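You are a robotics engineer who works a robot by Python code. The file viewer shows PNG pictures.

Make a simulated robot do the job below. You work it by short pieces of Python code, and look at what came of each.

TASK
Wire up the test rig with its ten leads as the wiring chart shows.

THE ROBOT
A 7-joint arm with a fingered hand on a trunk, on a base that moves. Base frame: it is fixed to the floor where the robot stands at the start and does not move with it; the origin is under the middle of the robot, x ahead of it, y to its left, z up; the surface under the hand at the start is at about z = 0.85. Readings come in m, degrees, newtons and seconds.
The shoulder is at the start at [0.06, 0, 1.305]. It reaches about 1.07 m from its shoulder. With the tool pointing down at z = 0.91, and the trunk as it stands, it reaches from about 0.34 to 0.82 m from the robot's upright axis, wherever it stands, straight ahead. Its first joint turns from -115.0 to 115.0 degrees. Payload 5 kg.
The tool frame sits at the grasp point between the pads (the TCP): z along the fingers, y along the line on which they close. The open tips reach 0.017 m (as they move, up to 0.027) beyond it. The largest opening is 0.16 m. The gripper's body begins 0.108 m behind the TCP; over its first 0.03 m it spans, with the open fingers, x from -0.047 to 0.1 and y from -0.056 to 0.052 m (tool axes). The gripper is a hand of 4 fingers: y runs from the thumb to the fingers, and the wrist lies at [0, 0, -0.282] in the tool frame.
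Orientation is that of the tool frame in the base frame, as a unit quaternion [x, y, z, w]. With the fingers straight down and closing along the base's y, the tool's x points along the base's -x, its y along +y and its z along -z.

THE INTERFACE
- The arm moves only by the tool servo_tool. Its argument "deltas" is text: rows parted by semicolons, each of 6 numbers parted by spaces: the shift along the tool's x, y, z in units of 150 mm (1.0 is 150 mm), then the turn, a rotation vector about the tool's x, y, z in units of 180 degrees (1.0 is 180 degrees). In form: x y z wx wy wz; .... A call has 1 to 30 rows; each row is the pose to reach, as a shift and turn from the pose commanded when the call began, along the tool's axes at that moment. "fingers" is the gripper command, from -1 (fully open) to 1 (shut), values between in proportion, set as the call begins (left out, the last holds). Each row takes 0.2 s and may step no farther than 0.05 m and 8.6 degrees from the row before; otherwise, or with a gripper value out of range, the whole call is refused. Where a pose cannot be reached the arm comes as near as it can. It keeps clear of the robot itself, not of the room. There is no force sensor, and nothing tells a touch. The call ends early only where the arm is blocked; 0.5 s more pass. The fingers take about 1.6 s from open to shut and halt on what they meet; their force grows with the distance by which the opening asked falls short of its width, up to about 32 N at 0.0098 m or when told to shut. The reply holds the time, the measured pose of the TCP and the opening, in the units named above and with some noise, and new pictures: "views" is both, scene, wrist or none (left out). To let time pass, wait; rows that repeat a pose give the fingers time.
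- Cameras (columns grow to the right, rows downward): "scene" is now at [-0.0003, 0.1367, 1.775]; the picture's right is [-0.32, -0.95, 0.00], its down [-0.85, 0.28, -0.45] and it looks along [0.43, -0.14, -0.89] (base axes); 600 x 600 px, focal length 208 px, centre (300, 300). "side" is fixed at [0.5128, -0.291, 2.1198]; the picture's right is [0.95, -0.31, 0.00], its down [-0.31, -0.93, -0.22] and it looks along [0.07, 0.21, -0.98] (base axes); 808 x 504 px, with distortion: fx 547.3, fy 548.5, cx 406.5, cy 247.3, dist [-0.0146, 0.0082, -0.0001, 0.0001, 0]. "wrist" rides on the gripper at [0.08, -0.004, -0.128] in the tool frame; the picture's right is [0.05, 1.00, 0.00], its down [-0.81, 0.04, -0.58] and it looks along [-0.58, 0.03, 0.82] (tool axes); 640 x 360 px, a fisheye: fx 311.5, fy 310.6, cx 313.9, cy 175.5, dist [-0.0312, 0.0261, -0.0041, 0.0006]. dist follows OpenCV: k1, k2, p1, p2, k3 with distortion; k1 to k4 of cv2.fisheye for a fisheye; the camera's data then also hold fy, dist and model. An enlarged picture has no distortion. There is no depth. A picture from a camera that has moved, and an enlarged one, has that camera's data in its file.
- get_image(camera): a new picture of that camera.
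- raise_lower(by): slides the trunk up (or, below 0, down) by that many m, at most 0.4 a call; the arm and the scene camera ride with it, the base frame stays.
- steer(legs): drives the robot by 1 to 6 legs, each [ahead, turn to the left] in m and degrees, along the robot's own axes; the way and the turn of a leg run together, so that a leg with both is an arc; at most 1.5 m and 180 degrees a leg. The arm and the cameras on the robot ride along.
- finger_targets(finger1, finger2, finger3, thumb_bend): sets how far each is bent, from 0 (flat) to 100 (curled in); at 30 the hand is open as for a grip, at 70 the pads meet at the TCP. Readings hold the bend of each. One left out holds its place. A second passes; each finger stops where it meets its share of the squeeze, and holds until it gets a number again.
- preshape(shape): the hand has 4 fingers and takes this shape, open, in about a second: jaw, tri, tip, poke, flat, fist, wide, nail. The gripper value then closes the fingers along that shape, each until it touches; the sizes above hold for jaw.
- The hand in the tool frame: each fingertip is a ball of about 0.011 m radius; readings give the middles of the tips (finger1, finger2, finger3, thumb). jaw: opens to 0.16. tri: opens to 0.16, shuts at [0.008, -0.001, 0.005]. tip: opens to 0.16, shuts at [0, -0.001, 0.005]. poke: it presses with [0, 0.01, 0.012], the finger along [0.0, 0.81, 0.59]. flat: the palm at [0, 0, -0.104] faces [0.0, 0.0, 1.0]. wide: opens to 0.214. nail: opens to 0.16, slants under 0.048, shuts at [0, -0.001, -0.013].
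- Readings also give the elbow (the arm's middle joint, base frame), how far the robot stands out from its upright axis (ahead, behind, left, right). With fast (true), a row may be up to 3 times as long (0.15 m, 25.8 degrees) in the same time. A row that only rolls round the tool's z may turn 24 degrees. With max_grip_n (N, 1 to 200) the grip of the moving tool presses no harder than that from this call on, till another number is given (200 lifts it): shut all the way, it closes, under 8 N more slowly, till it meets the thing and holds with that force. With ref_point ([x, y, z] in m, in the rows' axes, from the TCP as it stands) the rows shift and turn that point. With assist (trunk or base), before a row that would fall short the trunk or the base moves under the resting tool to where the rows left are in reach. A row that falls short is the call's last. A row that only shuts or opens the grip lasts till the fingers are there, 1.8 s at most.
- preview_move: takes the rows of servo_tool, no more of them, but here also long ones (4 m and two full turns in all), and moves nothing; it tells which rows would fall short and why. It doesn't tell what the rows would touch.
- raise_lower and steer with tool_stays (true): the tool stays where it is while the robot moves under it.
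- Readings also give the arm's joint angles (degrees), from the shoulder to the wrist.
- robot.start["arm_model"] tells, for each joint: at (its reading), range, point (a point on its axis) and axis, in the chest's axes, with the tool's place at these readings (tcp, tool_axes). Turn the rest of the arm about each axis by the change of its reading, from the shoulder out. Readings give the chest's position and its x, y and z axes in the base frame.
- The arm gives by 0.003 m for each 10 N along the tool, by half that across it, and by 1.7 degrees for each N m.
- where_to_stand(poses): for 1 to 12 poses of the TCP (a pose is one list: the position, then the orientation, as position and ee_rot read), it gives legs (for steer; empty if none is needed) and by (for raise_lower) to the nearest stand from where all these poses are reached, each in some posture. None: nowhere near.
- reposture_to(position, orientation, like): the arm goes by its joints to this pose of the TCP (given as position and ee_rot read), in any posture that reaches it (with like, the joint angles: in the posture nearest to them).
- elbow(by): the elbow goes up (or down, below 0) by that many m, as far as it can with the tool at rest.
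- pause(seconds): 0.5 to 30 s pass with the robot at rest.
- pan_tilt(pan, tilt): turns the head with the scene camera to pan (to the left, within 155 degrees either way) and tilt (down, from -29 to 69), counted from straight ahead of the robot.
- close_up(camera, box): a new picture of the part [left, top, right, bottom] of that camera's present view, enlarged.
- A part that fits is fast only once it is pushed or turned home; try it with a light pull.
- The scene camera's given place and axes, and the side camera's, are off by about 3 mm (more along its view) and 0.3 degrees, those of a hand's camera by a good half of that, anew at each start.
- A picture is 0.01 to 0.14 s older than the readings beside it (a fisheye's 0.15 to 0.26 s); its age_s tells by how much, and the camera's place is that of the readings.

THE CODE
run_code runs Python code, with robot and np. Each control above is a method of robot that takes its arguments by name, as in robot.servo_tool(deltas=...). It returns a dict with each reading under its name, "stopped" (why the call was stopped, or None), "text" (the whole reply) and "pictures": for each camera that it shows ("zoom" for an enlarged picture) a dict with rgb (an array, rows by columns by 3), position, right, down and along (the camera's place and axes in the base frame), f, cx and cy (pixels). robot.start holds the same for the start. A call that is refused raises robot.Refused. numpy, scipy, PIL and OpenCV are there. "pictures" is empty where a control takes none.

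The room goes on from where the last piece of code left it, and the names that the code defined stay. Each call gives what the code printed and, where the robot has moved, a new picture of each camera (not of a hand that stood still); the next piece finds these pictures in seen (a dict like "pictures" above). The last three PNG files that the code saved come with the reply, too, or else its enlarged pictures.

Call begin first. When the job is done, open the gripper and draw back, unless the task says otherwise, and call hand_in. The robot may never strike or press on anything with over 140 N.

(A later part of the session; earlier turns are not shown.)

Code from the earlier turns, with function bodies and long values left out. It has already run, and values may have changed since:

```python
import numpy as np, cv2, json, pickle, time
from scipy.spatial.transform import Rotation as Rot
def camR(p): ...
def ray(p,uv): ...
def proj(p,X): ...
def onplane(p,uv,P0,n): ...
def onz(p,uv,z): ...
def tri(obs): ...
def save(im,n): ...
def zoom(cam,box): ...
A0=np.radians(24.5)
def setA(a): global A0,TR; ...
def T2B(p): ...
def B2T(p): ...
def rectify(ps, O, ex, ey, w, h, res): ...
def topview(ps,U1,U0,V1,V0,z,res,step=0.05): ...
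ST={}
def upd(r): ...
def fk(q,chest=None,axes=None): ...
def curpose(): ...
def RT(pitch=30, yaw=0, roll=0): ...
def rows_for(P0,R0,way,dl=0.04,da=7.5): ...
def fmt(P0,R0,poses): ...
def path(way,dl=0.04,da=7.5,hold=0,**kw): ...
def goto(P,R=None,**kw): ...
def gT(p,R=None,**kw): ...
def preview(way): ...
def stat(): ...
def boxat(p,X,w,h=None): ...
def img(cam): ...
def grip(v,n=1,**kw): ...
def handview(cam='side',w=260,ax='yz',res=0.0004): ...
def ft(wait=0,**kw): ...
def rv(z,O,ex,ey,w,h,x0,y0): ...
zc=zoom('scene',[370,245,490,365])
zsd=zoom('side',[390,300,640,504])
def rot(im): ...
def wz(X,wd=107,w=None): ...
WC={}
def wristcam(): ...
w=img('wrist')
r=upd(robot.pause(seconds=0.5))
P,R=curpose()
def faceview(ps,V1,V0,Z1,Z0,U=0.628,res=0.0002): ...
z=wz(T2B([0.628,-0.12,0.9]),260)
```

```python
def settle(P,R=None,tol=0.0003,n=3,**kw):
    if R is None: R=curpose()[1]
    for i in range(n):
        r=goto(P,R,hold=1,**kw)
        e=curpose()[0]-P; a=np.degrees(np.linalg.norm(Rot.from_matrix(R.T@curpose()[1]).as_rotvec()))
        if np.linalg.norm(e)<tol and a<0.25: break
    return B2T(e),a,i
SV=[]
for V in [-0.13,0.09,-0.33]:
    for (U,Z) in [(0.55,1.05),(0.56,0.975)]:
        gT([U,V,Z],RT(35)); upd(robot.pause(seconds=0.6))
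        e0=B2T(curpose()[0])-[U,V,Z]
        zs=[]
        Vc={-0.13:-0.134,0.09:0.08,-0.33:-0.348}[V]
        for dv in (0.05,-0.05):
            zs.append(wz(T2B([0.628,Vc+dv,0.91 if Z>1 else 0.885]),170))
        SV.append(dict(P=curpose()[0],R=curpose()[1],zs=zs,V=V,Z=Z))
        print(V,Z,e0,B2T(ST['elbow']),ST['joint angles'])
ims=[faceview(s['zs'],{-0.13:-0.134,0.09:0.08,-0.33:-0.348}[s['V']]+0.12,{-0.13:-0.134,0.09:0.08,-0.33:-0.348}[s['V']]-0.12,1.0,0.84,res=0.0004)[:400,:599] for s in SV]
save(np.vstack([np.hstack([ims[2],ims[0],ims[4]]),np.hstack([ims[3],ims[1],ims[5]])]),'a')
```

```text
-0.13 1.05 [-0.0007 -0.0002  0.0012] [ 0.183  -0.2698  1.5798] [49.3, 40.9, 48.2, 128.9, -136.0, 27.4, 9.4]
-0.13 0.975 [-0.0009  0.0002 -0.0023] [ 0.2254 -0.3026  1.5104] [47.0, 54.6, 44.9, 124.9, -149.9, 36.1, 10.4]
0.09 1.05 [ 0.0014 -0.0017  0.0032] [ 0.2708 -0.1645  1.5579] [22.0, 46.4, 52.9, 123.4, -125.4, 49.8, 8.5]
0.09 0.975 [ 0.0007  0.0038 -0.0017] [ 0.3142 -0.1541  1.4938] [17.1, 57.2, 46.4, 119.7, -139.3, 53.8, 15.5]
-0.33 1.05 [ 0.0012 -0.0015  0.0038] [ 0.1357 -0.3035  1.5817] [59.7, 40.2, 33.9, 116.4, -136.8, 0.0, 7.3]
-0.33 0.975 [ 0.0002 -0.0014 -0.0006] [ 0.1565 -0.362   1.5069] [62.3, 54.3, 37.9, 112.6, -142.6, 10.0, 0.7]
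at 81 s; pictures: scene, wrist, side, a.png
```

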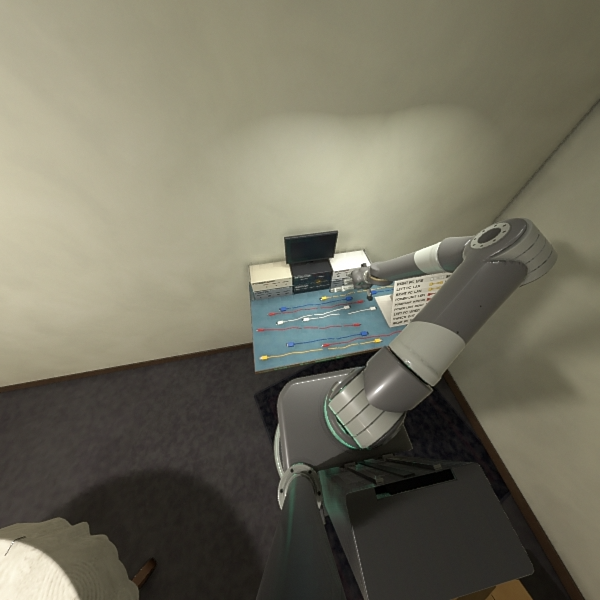

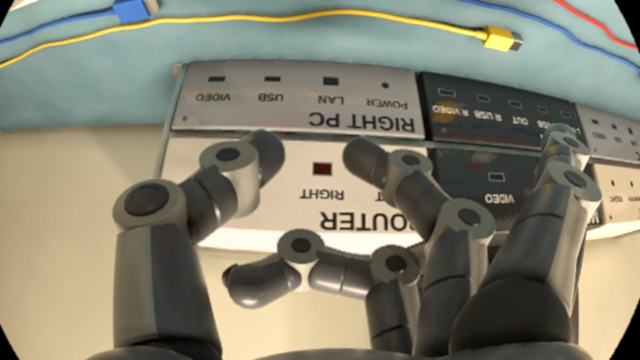

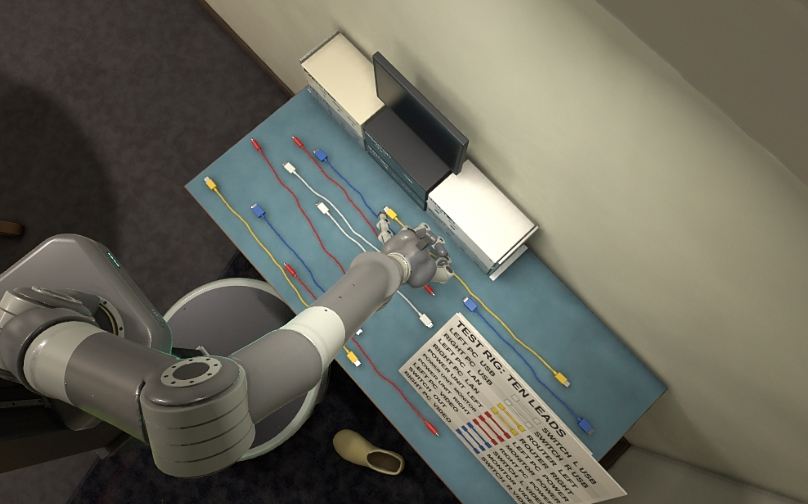

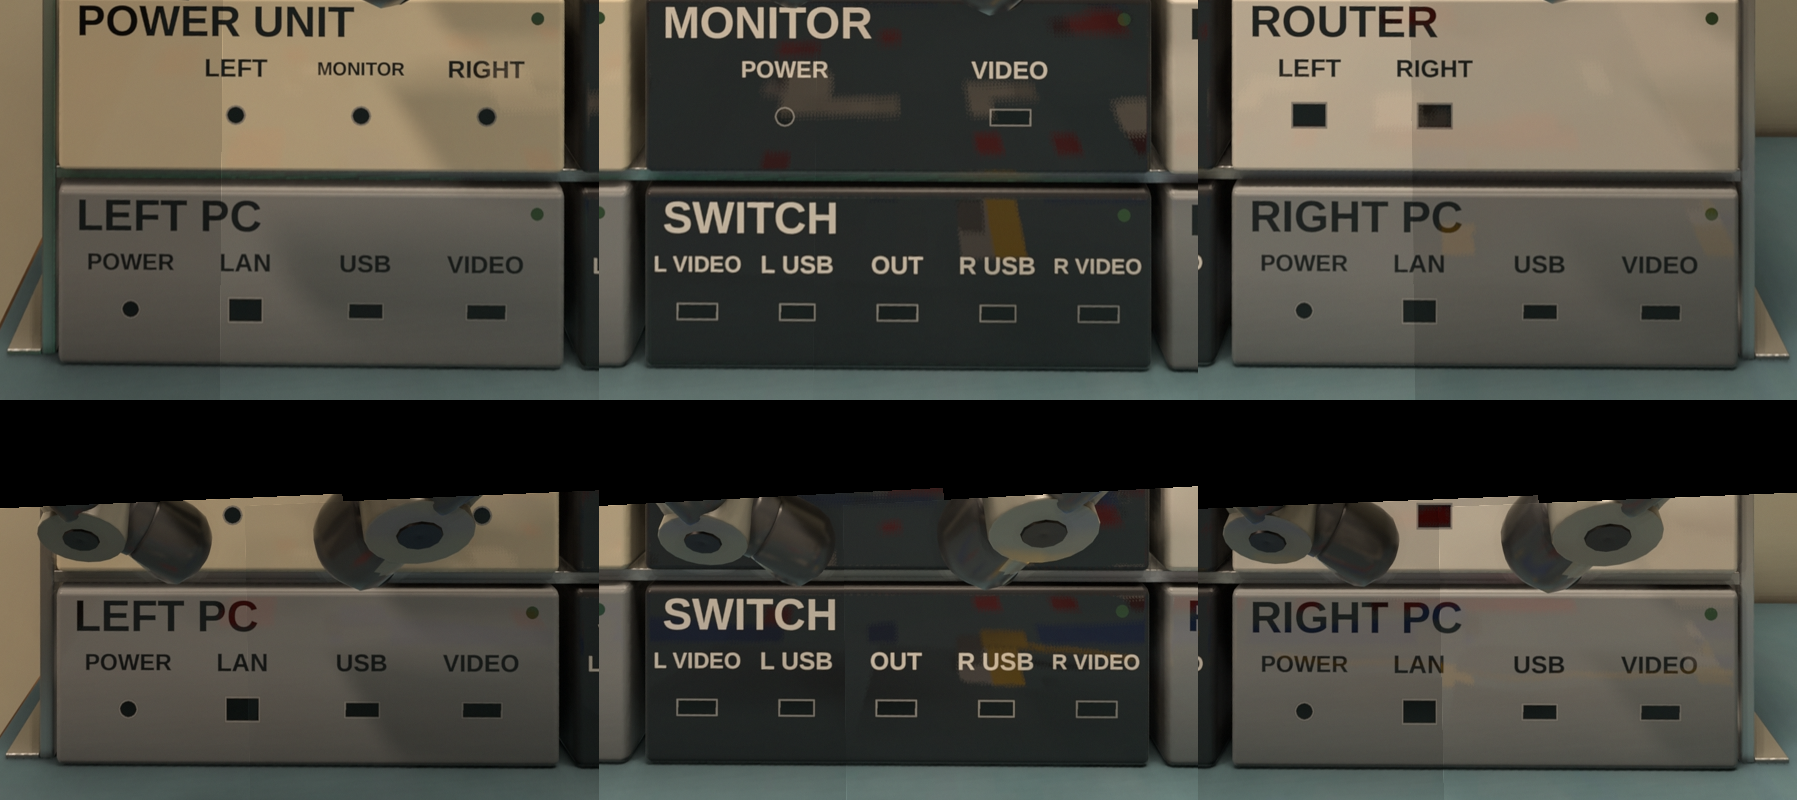

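```python
lib5=r'''
from scipy import ndimage as ndi, optimize as opt
PORT={ 'LPC_POWER':(0.1476,0,'R'),'LPC_LAN':(0.1018,0,'Y'),'LPC_USB':(0.0536,0,'W'),'LPC_VIDEO':(0.0056,0,'B'),
 'PU_LEFT':(0.1056,1,'R'),'PU_MON':(0.0556,1,'R'),'PU_RIGHT':(0.0056,1,'R'),
 'SW_LVIDEO':(-0.0534,0,'B'),'SW_LUSB':(-0.0934,0,'W'),'SW_OUT':(-0.1334,0,'B'),'SW_RUSB':(-0.1736,0,'W'),'SW_RVIDEO':(-0.2138,0,'B'),
 'MON_POWER':(-0.0884,1,'R'),'MON_VIDEO':(-0.1786,1,'B'),
 'RPC_POWER':(-0.2704,0,'R'),'RPC_LAN':(-0.3166,0,'Y'),'RPC_USB':(-0.3648,0,'W'),'RPC_VIDEO':(-0.413,0,'B'),
 'RT_LEFT':(-0.2724,1,'Y'),'RT_RIGHT':(-0.3226,1,'Y')}
PP={k:np.array([0.628,v[0],0.8755+0.078*v[1]]) for k,v in PORT.items()}
HS={'R':(0.0064,0.0064),'Y':(0.0128,0.0092),'W':(0.0132,0.0056),'B':(0.0152,0.0056)}
def findport(z,name,X=None,rng=0.003):
    X=PP[name] if X is None else X
    w,h=HS[PORT[name][2]]; res=0.00008; m=0.0015
    W=w+2*m+2*rng+0.001;H=h+2*m+2*rng+0.001
    c=proj(z,T2B([X+[0,W/2,H/2],X+[0,-W/2,-H/2]]))
    if c.min()<1 or c.max()>z['rgb'].shape[0]-2: return None
    nx=int(W/res/2);ny=int(H/res/2)
    im=rectify([z],T2B(X+[0,nx*res,ny*res]),T2B([0,-1,0]),np.array([0,0,-1.]),(2*nx+1.01)*res,(2*ny+1.01)*res,res)
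    g=np.log(ndi.gaussian_filter(im.astype(float).mean(2),1.5)+10); g=g-ndi.gaussian_filter(g,12)
    ax=int((w/2+m)/res);ay=int((h/2+m)/res); yy,xx=np.mgrid[-ay:ay+1,-ax:ax+1]
    # coarse: ring template
    if PORT[name][2]=='R': d=np.hypot(xx,yy)*res-w/2
    else: d=np.maximum(np.abs(xx)*res-w/2,np.abs(yy)*res-h/2)
    T=np.exp(-((d-0.0004)/0.0004)**2)-0.8*np.exp(-((d+0.0005)/0.0005)**2)
    s=cv2.matchTemplate(g.astype(np.float32),T.astype(np.float32),cv2.TM_CCOEFF_NORMED)
    y0,x0=np.unravel_index(s.argmax(),s.shape); sc=s.max(); x0+=ax;y0+=ay
    def f(p):
        a=ndi.map_coordinates(g,[p[1]+yy,p[0]+xx],order=1,mode='nearest'); a=a[d<0.0012]; return -np.corrcoef(a,a[::-1])[0,1]
    o=opt.minimize(f,[x0,y0],method='Nelder-Mead',options=dict(xatol=0.05,fatol=1e-4,initial_simplex=[[x0,y0],[x0+1.5,y0],[x0,y0+1.5]]))
    Y=X+[0,(nx-o.x[0])*res,(ny-o.x[1])*res]
    return dict(X=Y,uv=proj(z,T2B(Y)),sc=sc,sym=-o.fun,im=im,c=o.x)
'''
open('lib5.py','w').write(lib5); exec(lib5)
OBS=[]
for i,s in enumerate(SV):
    for z in s['zs']:
        for k in PORT:
            o=findport(z,k)
            if o and o['sc']>0.5 and o['sym']>0.8:
                OBS.append((i,z,k,o['uv'])); print(i,k,o['X'],round(o['sc'],2),round(o['sym'],2))
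```

```text
0 LPC_VIDEO [0.628  0.0067 0.876 ] 0.86 1.0
0 SW_LVIDEO [ 0.628  -0.0531  0.8756] 0.81 0.99
0 SW_LUSB [ 0.628  -0.0932  0.8753] 0.84 0.99
0 SW_OUT [ 0.628  -0.1332  0.8751] 0.83 1.0
0 MON_POWER [ 0.628  -0.0881  0.9535] 0.86 0.9
0 SW_OUT [ 0.628  -0.1332  0.8751] 0.83 0.99
0 SW_RUSB [ 0.628  -0.1734  0.8748] 0.86 0.99
0 SW_RVIDEO [ 0.628  -0.2137  0.8745] 0.85 1.0
0 MON_VIDEO [ 0.628  -0.1784  0.9531] 0.86 0.98
0 RPC_POWER [ 0.628  -0.2722  0.8741] 0.94 1.0
1 SW_LVIDEO [ 0.628  -0.053   0.8772] 0.82 1.0
1 SW_LUSB [ 0.628  -0.0929  0.877 ] 0.85 0.99
1 SW_OUT [ 0.628  -0.1328  0.8768] 0.84 1.0
1 SW_OUT [ 0.628  -0.1327  0.8769] 0.84 1.0
1 SW_RUSB [ 0.628  -0.1728  0.8767] 0.86 0.99
1 SW_RVIDEO [ 0.628  -0.2129  0.8765] 0.86 1.0
1 RPC_POWER [ 0.628  -0.2713  0.8762] 0.94 1.0
2 LPC_POWER [0.628  0.1479 0.8766] 0.9 1.0
2 LPC_LAN [0.628  0.102  0.8762] 0.82 0.99
2 PU_LEFT [0.628  0.1058 0.9542] 0.82 1.0
2 LPC_USB [0.628  0.0539 0.8757] 0.9 0.99
2 LPC_VIDEO [0.628  0.0057 0.8752] 0.9 0.99
2 PU_MON [0.628  0.0558 0.9538] 0.82 1.0
2 PU_RIGHT [0.628  0.0055 0.9534] 0.79 1.0
2 SW_LVIDEO [ 0.628  -0.0548  0.8747] 0.85 0.99
3 LPC_POWER [0.628  0.1489 0.8766] 0.92 1.0
3 LPC_LAN [0.628  0.1031 0.8764] 0.83 1.0
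3 LPC_USB [0.628  0.0553 0.8762] 0.91 0.98
3 LPC_VIDEO [0.628  0.0074 0.876 ] 0.91 1.0
3 SW_LVIDEO [ 0.628  -0.0528  0.8758] 0.86 1.0
4 SW_RVIDEO [ 0.628  -0.2122  0.8763] 0.82 0.99
4 RPC_POWER [ 0.628  -0.2702  0.8759] 0.92 1.0
4 RPC_LAN [ 0.628  -0.3164  0.8757] 0.86 0.99
4 RPC_USB [ 0.628  -0.3646  0.8754] 0.9 0.99
4 RT_LEFT [ 0.628  -0.2723  0.9541] 0.78 1.0
4 RT_RIGHT [ 0.628  -0.3224  0.9538] 0.73 0.88
4 RPC_USB [ 0.628  -0.3647  0.8754] 0.9 0.99
4 RPC_VIDEO [ 0.628  -0.4129  0.8751] 0.9 0.99
5 RPC_POWER [ 0.628  -0.2704  0.8757] 0.94 1.0
5 RPC_LAN [ 0.628  -0.3164  0.8755] 0.88 0.99
5 RPC_USB [ 0.628  -0.3645  0.8753] 0.93 0.98
5 RPC_VIDEO [ 0.628  -0.4128  0.8751] 0.93 1.0
at 81 s; pictures: none, as the robot has not moved
```

```python
def meas(names,wd=170):
    X=np.mean([PP[k] for k in names],0); z=wz(T2B(X),wd)
    return z,{k:findport(z,k) for k in names}
gT([0.57,-0.34,0.96],RT(35)); upd(robot.pause(seconds=1))
for i in range(4):
    z,o=meas(['RPC_LAN','RPC_USB']); upd(robot.pause(seconds=0.5))
    print(B2T(curpose()[0]),B2T(z['position']),z['along'],o['RPC_LAN']['X']*1000,o['RPC_LAN']['uv'])
print('steps')
for d in [[0,0,-1],[0,0,-1],[0,0,-0.5],[0,0,0.5],[0,0,0.5],[0,0,1],[0,1,0],[0,0.5,0],[0,-0.5,0],[0,-1,0],[2,0,0],[-2,0,0]]:
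    P0=curpose()[0]; goto(P0+T2B(d)*0.001,hold=1); P1=curpose()[0]; t=ST['clock']
    upd(robot.pause(seconds=0.5))
    z,o=meas(['RPC_LAN','RPC_USB'])
    print(d,B2T(P1-P0)*1000,B2T(curpose()[0]-P0)*1000,o['RPC_LAN']['X']*1000,o['RPC_LAN']['uv'],t)
```

```text
[ 0.569  -0.3393  0.9596] [ 0.433  -0.3447  1.019 ] [ 0.843   0.4158 -0.3414] [ 628.     -317.6719  876.2924] [422.1519 356.6396]
[ 0.5689 -0.3393  0.9596] [ 0.433  -0.3447  1.019 ] [ 0.843   0.4159 -0.3414] [ 628.     -317.7014  876.2783] [421.9919 356.6013]
[ 0.5689 -0.3393  0.9596] [ 0.433  -0.3447  1.019 ] [ 0.843   0.4159 -0.3414] [ 628.     -317.6876  876.3009] [422.0396 356.6593]
[ 0.5689 -0.3393  0.9596] [ 0.433  -0.3447  1.019 ] [ 0.843   0.4159 -0.3414] [ 628.     -317.6962  876.295 ] [422.0146 356.663 ]
steps
[0, 0, -1] [ 1.3154 -0.4896 -1.8   ] [ 1.2659 -0.3571 -1.8   ] [ 628.     -317.6571  875.6543] [418.8286 355.76  ] 85.9
[0, 0, -1] [ 0.1071 -0.4884 -0.4   ] [ 0.1981 -0.5299 -0.2   ] [ 628.     -317.1356  875.8883] [419.089  359.9874] 86.9
[0, 0, -0.5] [-0.3882  0.8363 -1.7   ] [-0.3386  0.7038 -1.6   ] [ 628.     -316.6073  876.6357] [423.7493 356.2897] 88.2
[0, 0, 0.5] [0.1244 0.273  0.2   ] [0.1244 0.273  0.3   ] [ 628.     -316.6984  876.481 ] [422.5218 354.3675] 89.6
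[0, 0, 0.5] [0.5967 0.827  1.6   ] [0.4642 0.7775 1.5   ] [ 628.     -317.1177  877.3215] [422.4797 358.4325] 90.5
[0, 0, 1] [0.3974 0.1486 0.2   ] [0.3479 0.281  0.1   ] [ 628.     -317.8083  876.183 ] [422.9698 355.3872] 91.5
[0, 1, 0] [-0.9019  0.1912  1.    ] [-1.0344  0.1417  0.9   ] [ 628.     -317.81    877.0673] [421.8189 361.6024] 92.5
[0, 0.5, 0] [0.4642 0.7775 0.8   ] [0.3813 0.5955 0.7   ] [ 628.     -317.9895  876.3491] [418.1385 361.831 ] 93.5
[0, -0.5, 0] [0. 0. 0.] [0. 0. 0.] [ 628.     -318.0154  876.3718] [417.9855 361.8777] 94.5
[0, -1, 0] [-0.7706 -0.9675 -1.3   ] [-0.5967 -0.827  -1.3   ] [ 628.     -318.2827  875.5733] [419.0876 354.7948] 95.5
[2, 0, 0] [ 0.364  -0.1659  1.1   ] [ 0.1981 -0.5299  1.3   ] [ 628.     -317.799   876.0427] [417.666  354.0715] 96.5
[-2, 0, 0] [-0.2569 -0.3225 -1.8   ] [-0.2649 -0.0991 -1.9   ] [ 628.     -317.8073  876.0085] [421.2645 350.3271] 97.6
at 98 s; pictures: scene, wrist, side, 147_zoom.png, 150_zoom.png, 153_zoom.png
```

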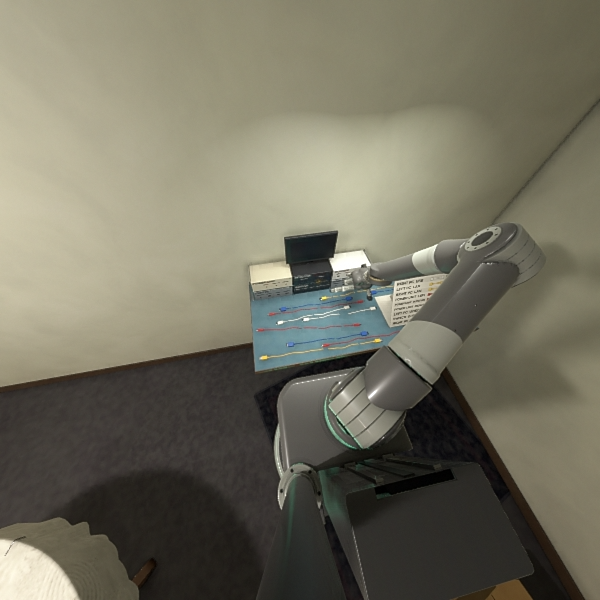

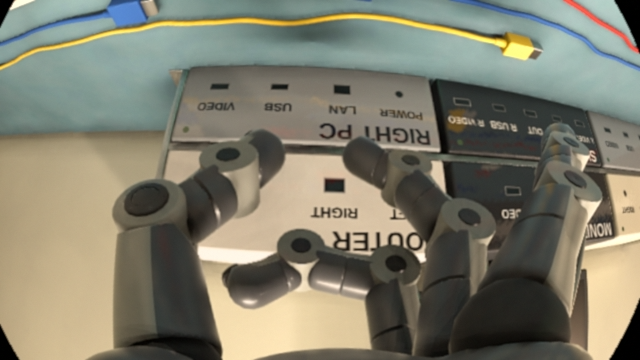

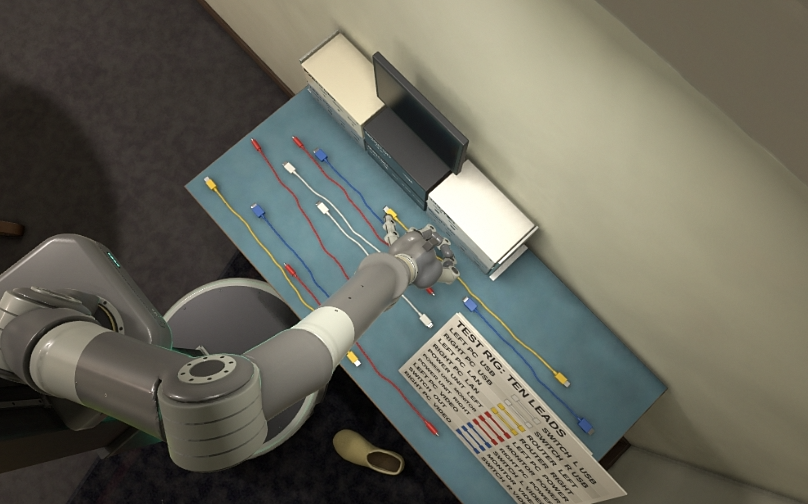

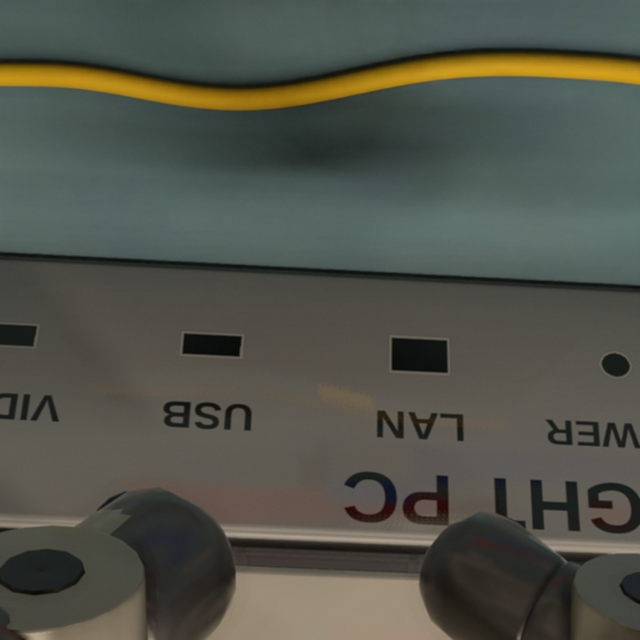

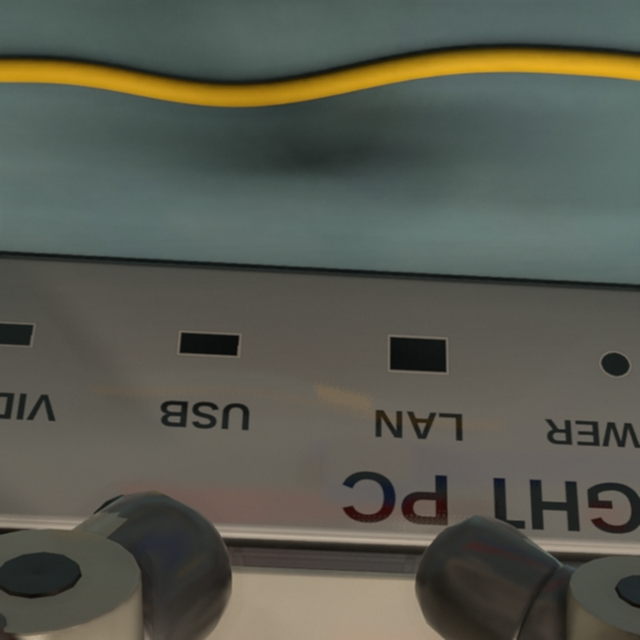

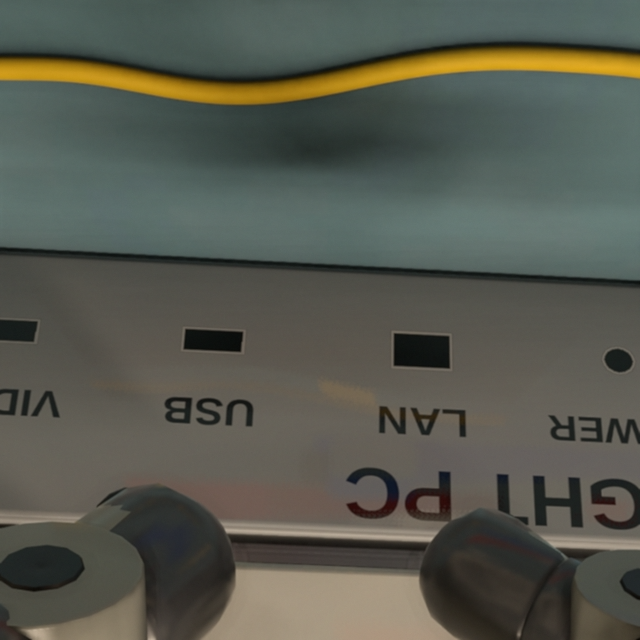

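```python
lib6=r'''
LAY={'LPC_POWER':282,'LPC_LAN':236,'LPC_USB':188,'LPC_VIDEO':140,'PU_LEFT':240,'PU_MON':190,'PU_RIGHT':140,'SW_LVIDEO':80,'SW_LUSB':40,'SW_OUT':0,'SW_RUSB':-40,'SW_RVIDEO':-80,'MON_POWER':45,'MON_VIDEO':-45,'RPC_POWER':-138,'RPC_LAN':-184,'RPC_USB':-232,'RPC_VIDEO':-280,'RT_LEFT':-140,'RT_RIGHT':-190}
def movecam(z,dp,dr):
    d=dict(z); R=Rot.from_rotvec(dr).as_matrix()@camR(z); d['position']=z['position']+dp
    d['right'],d['down'],d['along']=R.T; return d
def setcam(z,p,R):
    d=dict(z); d['position']=np.array(p); d['right'],d['down'],d['along']=R.T; return d
def pnp(obs,z0,sp=0.002,sr=0.008):
    # obs: (zoom,X base,uv) all from one hand pose; returns the camera's true place and axes
    p0=z0['position'];R0=camR(z0)
    def f(x):
        R=Rot.from_rotvec(x[3:]).as_matrix()@R0; p=p0+x[:3]; out=[]
        for z,X,uv in obs:
            c=(X-p)@R; out+=list((c[:2]/c[2]-(np.array(uv)-[z['cx'],z['cy']])/z['f'])/0.00015)
        return np.r_[out,x[:3]/sp,x[3:]/sr]
    o=opt.least_squares(f,np.zeros(6),x_scale=1e-3,loss='soft_l1',f_scale=2.)
    return p0+o.x[:3],Rot.from_rotvec(o.x[3:]).as_matrix()@R0,np.sqrt(np.mean(o.fun[:-6]**2))
'''
open('lib6.py','w').write(lib6); exec(lib6)
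def lay(k,g): # g: U,V,Z,yaw
    return T2B(np.array(g[:3])+Rot.from_euler('z',g[3]).apply([0,LAY[k]/1000,0.078*PORT[k][1]]))
def f(x):
    g=x[:4]; out=[]
    for i,z,k,uv in OBS:
        v=x[4+6*i:10+6*i]; out+=list((proj(movecam(z,v[:3],v[3:]),lay(k,g))-uv)/0.2)
    for i in range(len(SV)):
        v=x[4+6*i:10+6*i]; out+=list(v[:3]/0.001)+list(v[3:]/0.004)
    return np.array(out)
o=opt.least_squares(f,np.r_[0.628,-0.133,0.875,0,np.zeros(36)],x_scale=1e-3,loss='soft_l1')
print(o.x[:4],np.degrees(o.x[3])); print(o.x[4:].reshape(6,6)*1000); print(np.round(o.fun[:-36].reshape(-1,2)*0.2,2).T)
```

```text
[ 0.6276 -0.1328  0.876  -0.0049] -0.27936590723168786
[[ 0.0944  0.2406  0.103   0.2015 -0.3949  1.1657]
 [-0.0493 -0.4843 -0.3667 -0.5609  1.761   1.7523]
 [ 0.5595  1.6597 -0.0127 -2.231   0.2587  1.9657]
 [-0.0976 -0.159   0.201   0.2416 -0.1804  0.4791]
 [ 0.019  -0.0206 -0.2036 -1.5882  1.367  -0.4552]
 [-0.5106 -0.5426  0.2659 -0.3782  0.6107 -0.229 ]]
[[-0.04 -0.01  0.1   0.08  0.02 -0.13  0.01 -0.01 -0.03  0.01 -0.01  0.12  0.01 -0.18  0.01  0.    0.02 -0.05  0.01  0.02  0.05 -0.02 -0.06  0.06 -0.   -0.
   0.01  0.03 -0.07  0.03 -0.03 -0.02 -0.06  0.04  0.08 -0.11  0.21 -0.06  0.02  0.02 -0.06  0.02]
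 [-0.02 -0.02  0.   -0.01  0.05 -0.02  0.04  0.02 -0.03 -0.01 -0.01  0.07  0.12 -0.17 -0.06  0.01  0.02  0.02 -0.03 -0.03  0.03 -0.04  0.03  0.05 -0.01  0.03
  -0.03  0.01 -0.03  0.02  0.04  0.   -0.08 -0.03 -0.1   0.15  0.    0.03  0.    0.03 -0.07  0.03]]
at 98 s; pictures: none, as the robot has not moved
```

```python
PB={k:lay(k,o.x[:4]) for k in PORT}
setA(np.radians(24.5)+o.x[3]); PP={k:B2T(v) for k,v in PB.items()}
print(np.degrees(A0),{k:np.round(v,4).tolist() for k,v in PP.items()})
UF=PP['SW_OUT'][0]
lib7=r'''
CMD={}
def sync():
    CMD['P'],CMD['R']=curpose()
def path(way,dl=0.04,da=7.5,hold=0,quiet=False,**kw):
    P0,R0=CMD['P'],CMD['R']
    poses=rows_for(P0,R0,[(np.array(P,float),R) for P,R in way],dl,da)
    poses+= [poses[-1]]*hold
    while poses:
        ch,poses=poses[:30],poses[30:]
        r=upd(robot.servo_tool(deltas=fmt(P0,R0,ch),**kw))
        P0,R0=ch[-1]; CMD['P'],CMD['R']=P0,R0
        e=np.linalg.norm(curpose()[0]-P0); ea=np.degrees(Rot.from_matrix(R0.T@curpose()[1]).magnitude())
        if r['stopped'] or 'short' in r['text']:
            print(r['text']); sync(); raise RuntimeError('stopped')
        if e>0.012 or ea>4: print('OFF TARGET',e,ea,r['text']); raise RuntimeError('off')
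    return r
def goto(P,R=None,**kw):
    return path([(P,CMD['R'] if R is None else R)],**kw)
def dT(d,**kw): return goto(CMD['P']+T2B(d),**kw)
def err():
    P,R=curpose(); return B2T(P-CMD['P'])*1000, np.degrees(B2T(Rot.from_matrix(R@CMD['R'].T).as_rotvec()))
def wristcam(P=None,R=None):
    if P is None: P,R=curpose()
    d=dict(WC); d['position']=P+R@WC['p']
    for k in ('right','down','along'): d[k]=R@WC['t'+k]
    return d
def locate(zs,names=None,verbose=False):
    obs=[]
    for z in zs:
        for k in (names or PORT):
            o=findport(z,k)
            if o and o['sc']>0.6 and o['sym']>0.93: obs.append((z,PB[k],o['uv'],k))
    if verbose: print([o[3] for o in obs])
    if not obs: return None
    p,R,e=pnp([o[:3] for o in obs],zs[0]); return p,R,e,len(obs)
def cam2tool(p,R):
    Rc=camR(dict(right=WC['tright'],down=WC['tdown'],along=WC['talong'])); Rt=R@Rc.T
    return p-Rt@WC['p'],Rt
'''
open('lib7.py','w').write(lib7); exec(lib7); sync()
gT([0.57,-0.33,1.035],RT(35)); upd(robot.pause(seconds=0.5))
LOG=[]
for d in [[0,0,0],[0,0,-1],[0,0,-1],[0,0,-0.5],[0,0,0.5],[0,0,0.5],[0,0,1],[0,1,0],[0,0.5,0],[0,-0.5,0],[0,-1,0],[2,0,0],[-2,0,0],[-20,0,0],[10,0,0],[10,0,0]]:
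    dT(np.array(d)*0.001,hold=1); upd(robot.pause(seconds=0.5))
    z=wz(T2B([UF,-0.33,0.91]),210); p,R,e,n=locate([z]); Pt,Rt=cam2tool(p,R)
    print(d,'true-cmd',B2T(Pt-CMD['P'])*1000,np.degrees(B2T(Rot.from_matrix(Rt@CMD['R'].T).as_rotvec())).round(2),'read-cmd',*err(),round(e,2),n)
save(rot(z),'a')
```

```text
24.22063409276831 {'LPC_POWER': [0.6282, 0.1523, 0.876], 'LPC_LAN': [0.6282, 0.1063, 0.876], 'LPC_USB': [0.6282, 0.0583, 0.876], 'LPC_VIDEO': [0.6282, 0.0103, 0.876], 'PU_LEFT': [0.6282, 0.1103, 0.954], 'PU_MON': [0.6282, 0.0603, 0.954], 'PU_RIGHT': [0.6282, 0.0103, 0.954], 'SW_LVIDEO': [0.6282, -0.0497, 0.876], 'SW_LUSB': [0.6282, -0.0897, 0.876], 'SW_OUT': [0.6282, -0.1297, 0.876], 'SW_RUSB': [0.6282, -0.1697, 0.876], 'SW_RVIDEO': [0.6282, -0.2097, 0.876], 'MON_POWER': [0.6282, -0.0847, 0.954], 'MON_VIDEO': [0.6282, -0.1747, 0.954], 'RPC_POWER': [0.6282, -0.2677, 0.876], 'RPC_LAN': [0.6282, -0.3137, 0.876], 'RPC_USB': [0.6282, -0.3617, 0.876], 'RPC_VIDEO': [0.6282, -0.4097, 0.876], 'RT_LEFT': [0.6282, -0.2697, 0.954], 'RT_RIGHT': [0.6282, -0.3197, 0.954]}
[0, 0, 0] true-cmd [ 0.6185  2.4199 -0.3108] [-0.38 -0.1   0.27] read-cmd [ 0.5251  2.4037 -1.5   ] [-0.2068 -0.0832  0.1722] 0.4 5
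[0, 0, -1] true-cmd [0.7011 1.8758 0.5569] [-0.39 -0.08  0.26] read-cmd [ 0.5661  2.4949 -0.6   ] [-0.2068 -0.0832  0.1722] 0.36 5
[0, 0, -1] true-cmd [0.753  1.7809 0.444 ] [-0.39 -0.09  0.26] read-cmd [-0.5097  0.3472 -0.4   ] [-0.2068 -0.0832  0.1722] 0.39 5
[0, 0, -0.5] true-cmd [0.7288 1.78   0.935 ] [-0.39 -0.1   0.27] read-cmd [-0.5599  0.4794  0.2   ] [-0.2068 -0.0832  0.1722] 0.38 5
[0, 0, 0.5] true-cmd [0.7246 1.7512 0.4248] [-0.39 -0.09  0.26] read-cmd [-0.5599  0.4794 -0.4   ] [-0.2068 -0.0832  0.1722] 0.39 5
[0, 0, 0.5] true-cmd [0.8569 1.6971 0.8001] [-0.4  -0.08  0.25] read-cmd [ 0.1789 -0.0722 -0.1   ] [-0.2068 -0.0832  0.1722] 0.34 5
[0, 0, 1] true-cmd [0.8934 1.588  0.6544] [-0.38 -0.08  0.26] read-cmd [0.8217 0.6255 0.8   ] [-0.2068 -0.0832  0.1722] 0.36 5
[0, 1, 0] true-cmd [1.1309 1.4915 0.5891] [-0.39 -0.09  0.26] read-cmd [ 0.8078  1.0572 -0.2   ] [-0.2068 -0.0832  0.1722] 0.39 5
[0, 0.5, 0] true-cmd [1.1414 0.948  0.5857] [-0.39 -0.09  0.25] read-cmd [ 0.7668  0.466  -0.2   ] [-0.2068 -0.0832  0.1722] 0.36 5
[0, -0.5, 0] true-cmd [1.1184 1.4533 0.5734] [-0.39 -0.09  0.26] read-cmd [ 0.7668  0.966  -0.2   ] [-0.2068 -0.0832  0.1722] 0.35 5
[0, -1, 0] true-cmd [0.008  1.5687 1.428 ] [-0.38 -0.08  0.26] read-cmd [-0.8609  1.2728  1.6   ] [-0.2068 -0.0832  0.1722] 0.36 5
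[2, 0, 0] true-cmd [0.5082 1.4831 1.7542] [-0.38 -0.08  0.27] read-cmd [0.723  1.1957 1.2   ] [-0.2068 -0.0832  0.1722] 0.37 5
[-2, 0, 0] true-cmd [1.1149 1.5128 1.5877] [-0.4  -0.07  0.25] read-cmd [0.4477 1.013  1.3   ] [-0.2404 -0.076   0.279 ] 0.34 5
[-20, 0, 0] true-cmd [1.7015 2.1582 1.7628] [-0.38 -0.07  0.28] read-cmd [-0.3669  1.0561  1.2   ] [-0.2404 -0.076   0.279 ] 0.36 6
[10, 0, 0] true-cmd [1.9037 1.5772 2.4695] [-0.39 -0.09  0.26] read-cmd [1.0048 0.9845 2.3   ] [-0.3365 -0.1671  0.1312] 0.3 5
[10, 0, 0] true-cmd [2.0698 1.4062 1.6058] [-0.39 -0.06  0.28] read-cmd [0.5481 0.7486 1.3   ] [-0.3365 -0.1671  0.1312] 0.36 5
at 118 s; pictures: scene, wrist, side, a.png
```

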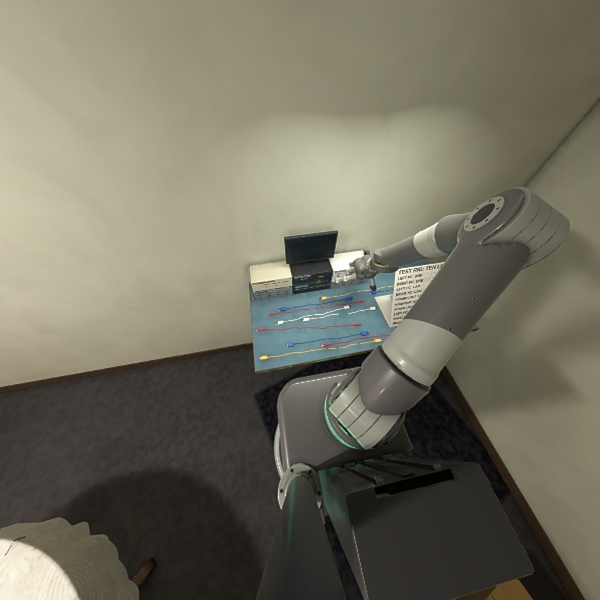

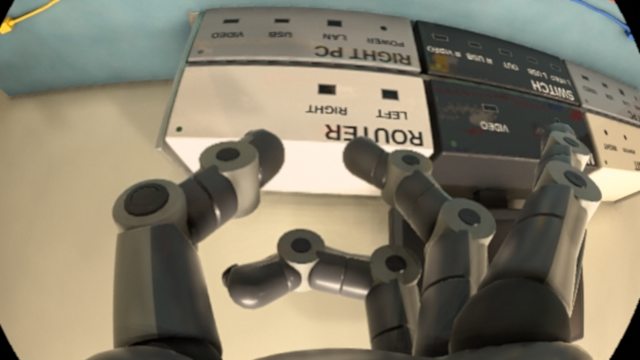

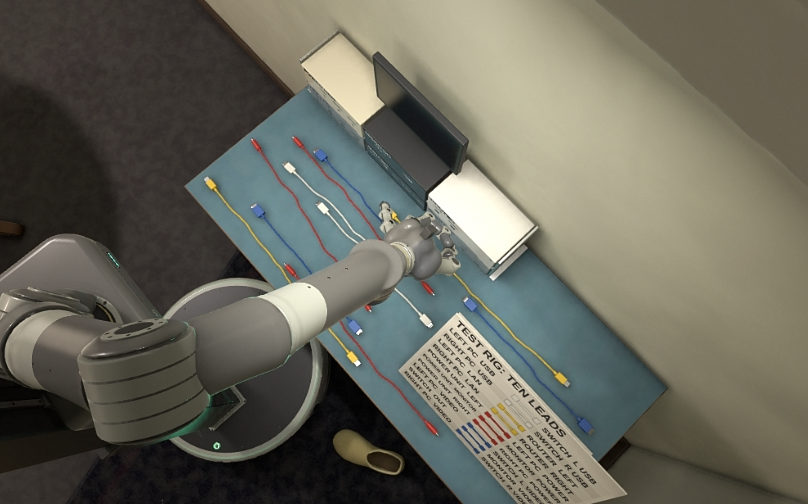

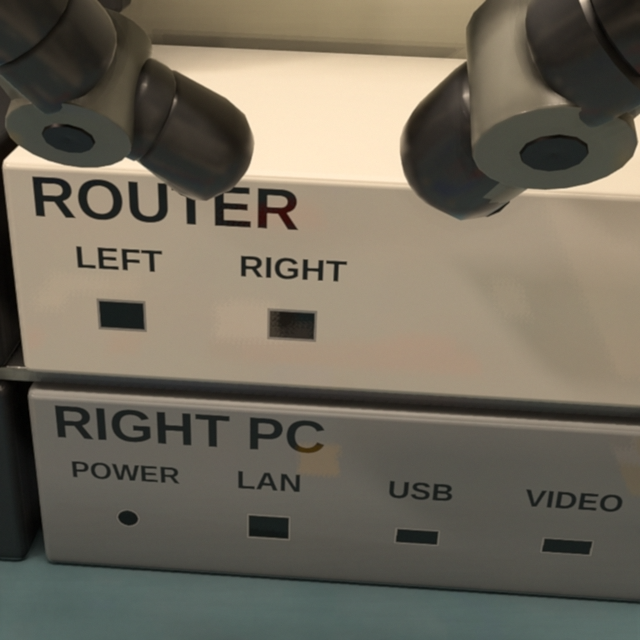

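```python
ZT=0.853
PL={'Y':[0.568,-0.180,ZT+0.005],'B':[0.541,0.048,ZT+0.005],'R':[0.520,0.113,ZT+0.005],'W':[0.462,0.075,ZT+0.005]}
PV={k:[] for k in PL}
sync()
for k,X in PL.items():
    X=np.array(X)
    for (pitch,off) in [(35,[0.035,0,0.045]),(-10,[0.0,0,0.06])]:
        if pitch<0: 
            off=np.array([0.50-X[0] if X[0]>0.5 else 0.0,0,0.07]); 
        p=X+off; p[0]=min(p[0],0.58)
        dT([0,0,0.03]); gT(p+[0,0,0.03],RT(pitch)); gT(p); upd(robot.pause(seconds=0.6))
        z=wz(T2B(X),107); PV[k].append(z)
save(np.vstack([np.hstack([cv2.resize(rot(PV[k][j]),(480,480),interpolation=cv2.INTER_AREA) for k in PL]) for j in range(2)]),'a')
stat()
```

```text
T pos [0.4625 0.0742 0.9297] z [-0.1731  0.0003 -0.9849] y [-0.0019  1.      0.0006] w 0.1419 bend [1.0, 63.0, 100.0, 63.0] q [12.3, 58.4, 37.8, 101.2, -56.9, 54.3, -57.7] t 148.2
at 148 s; pictures: scene, wrist, side, a.png
```

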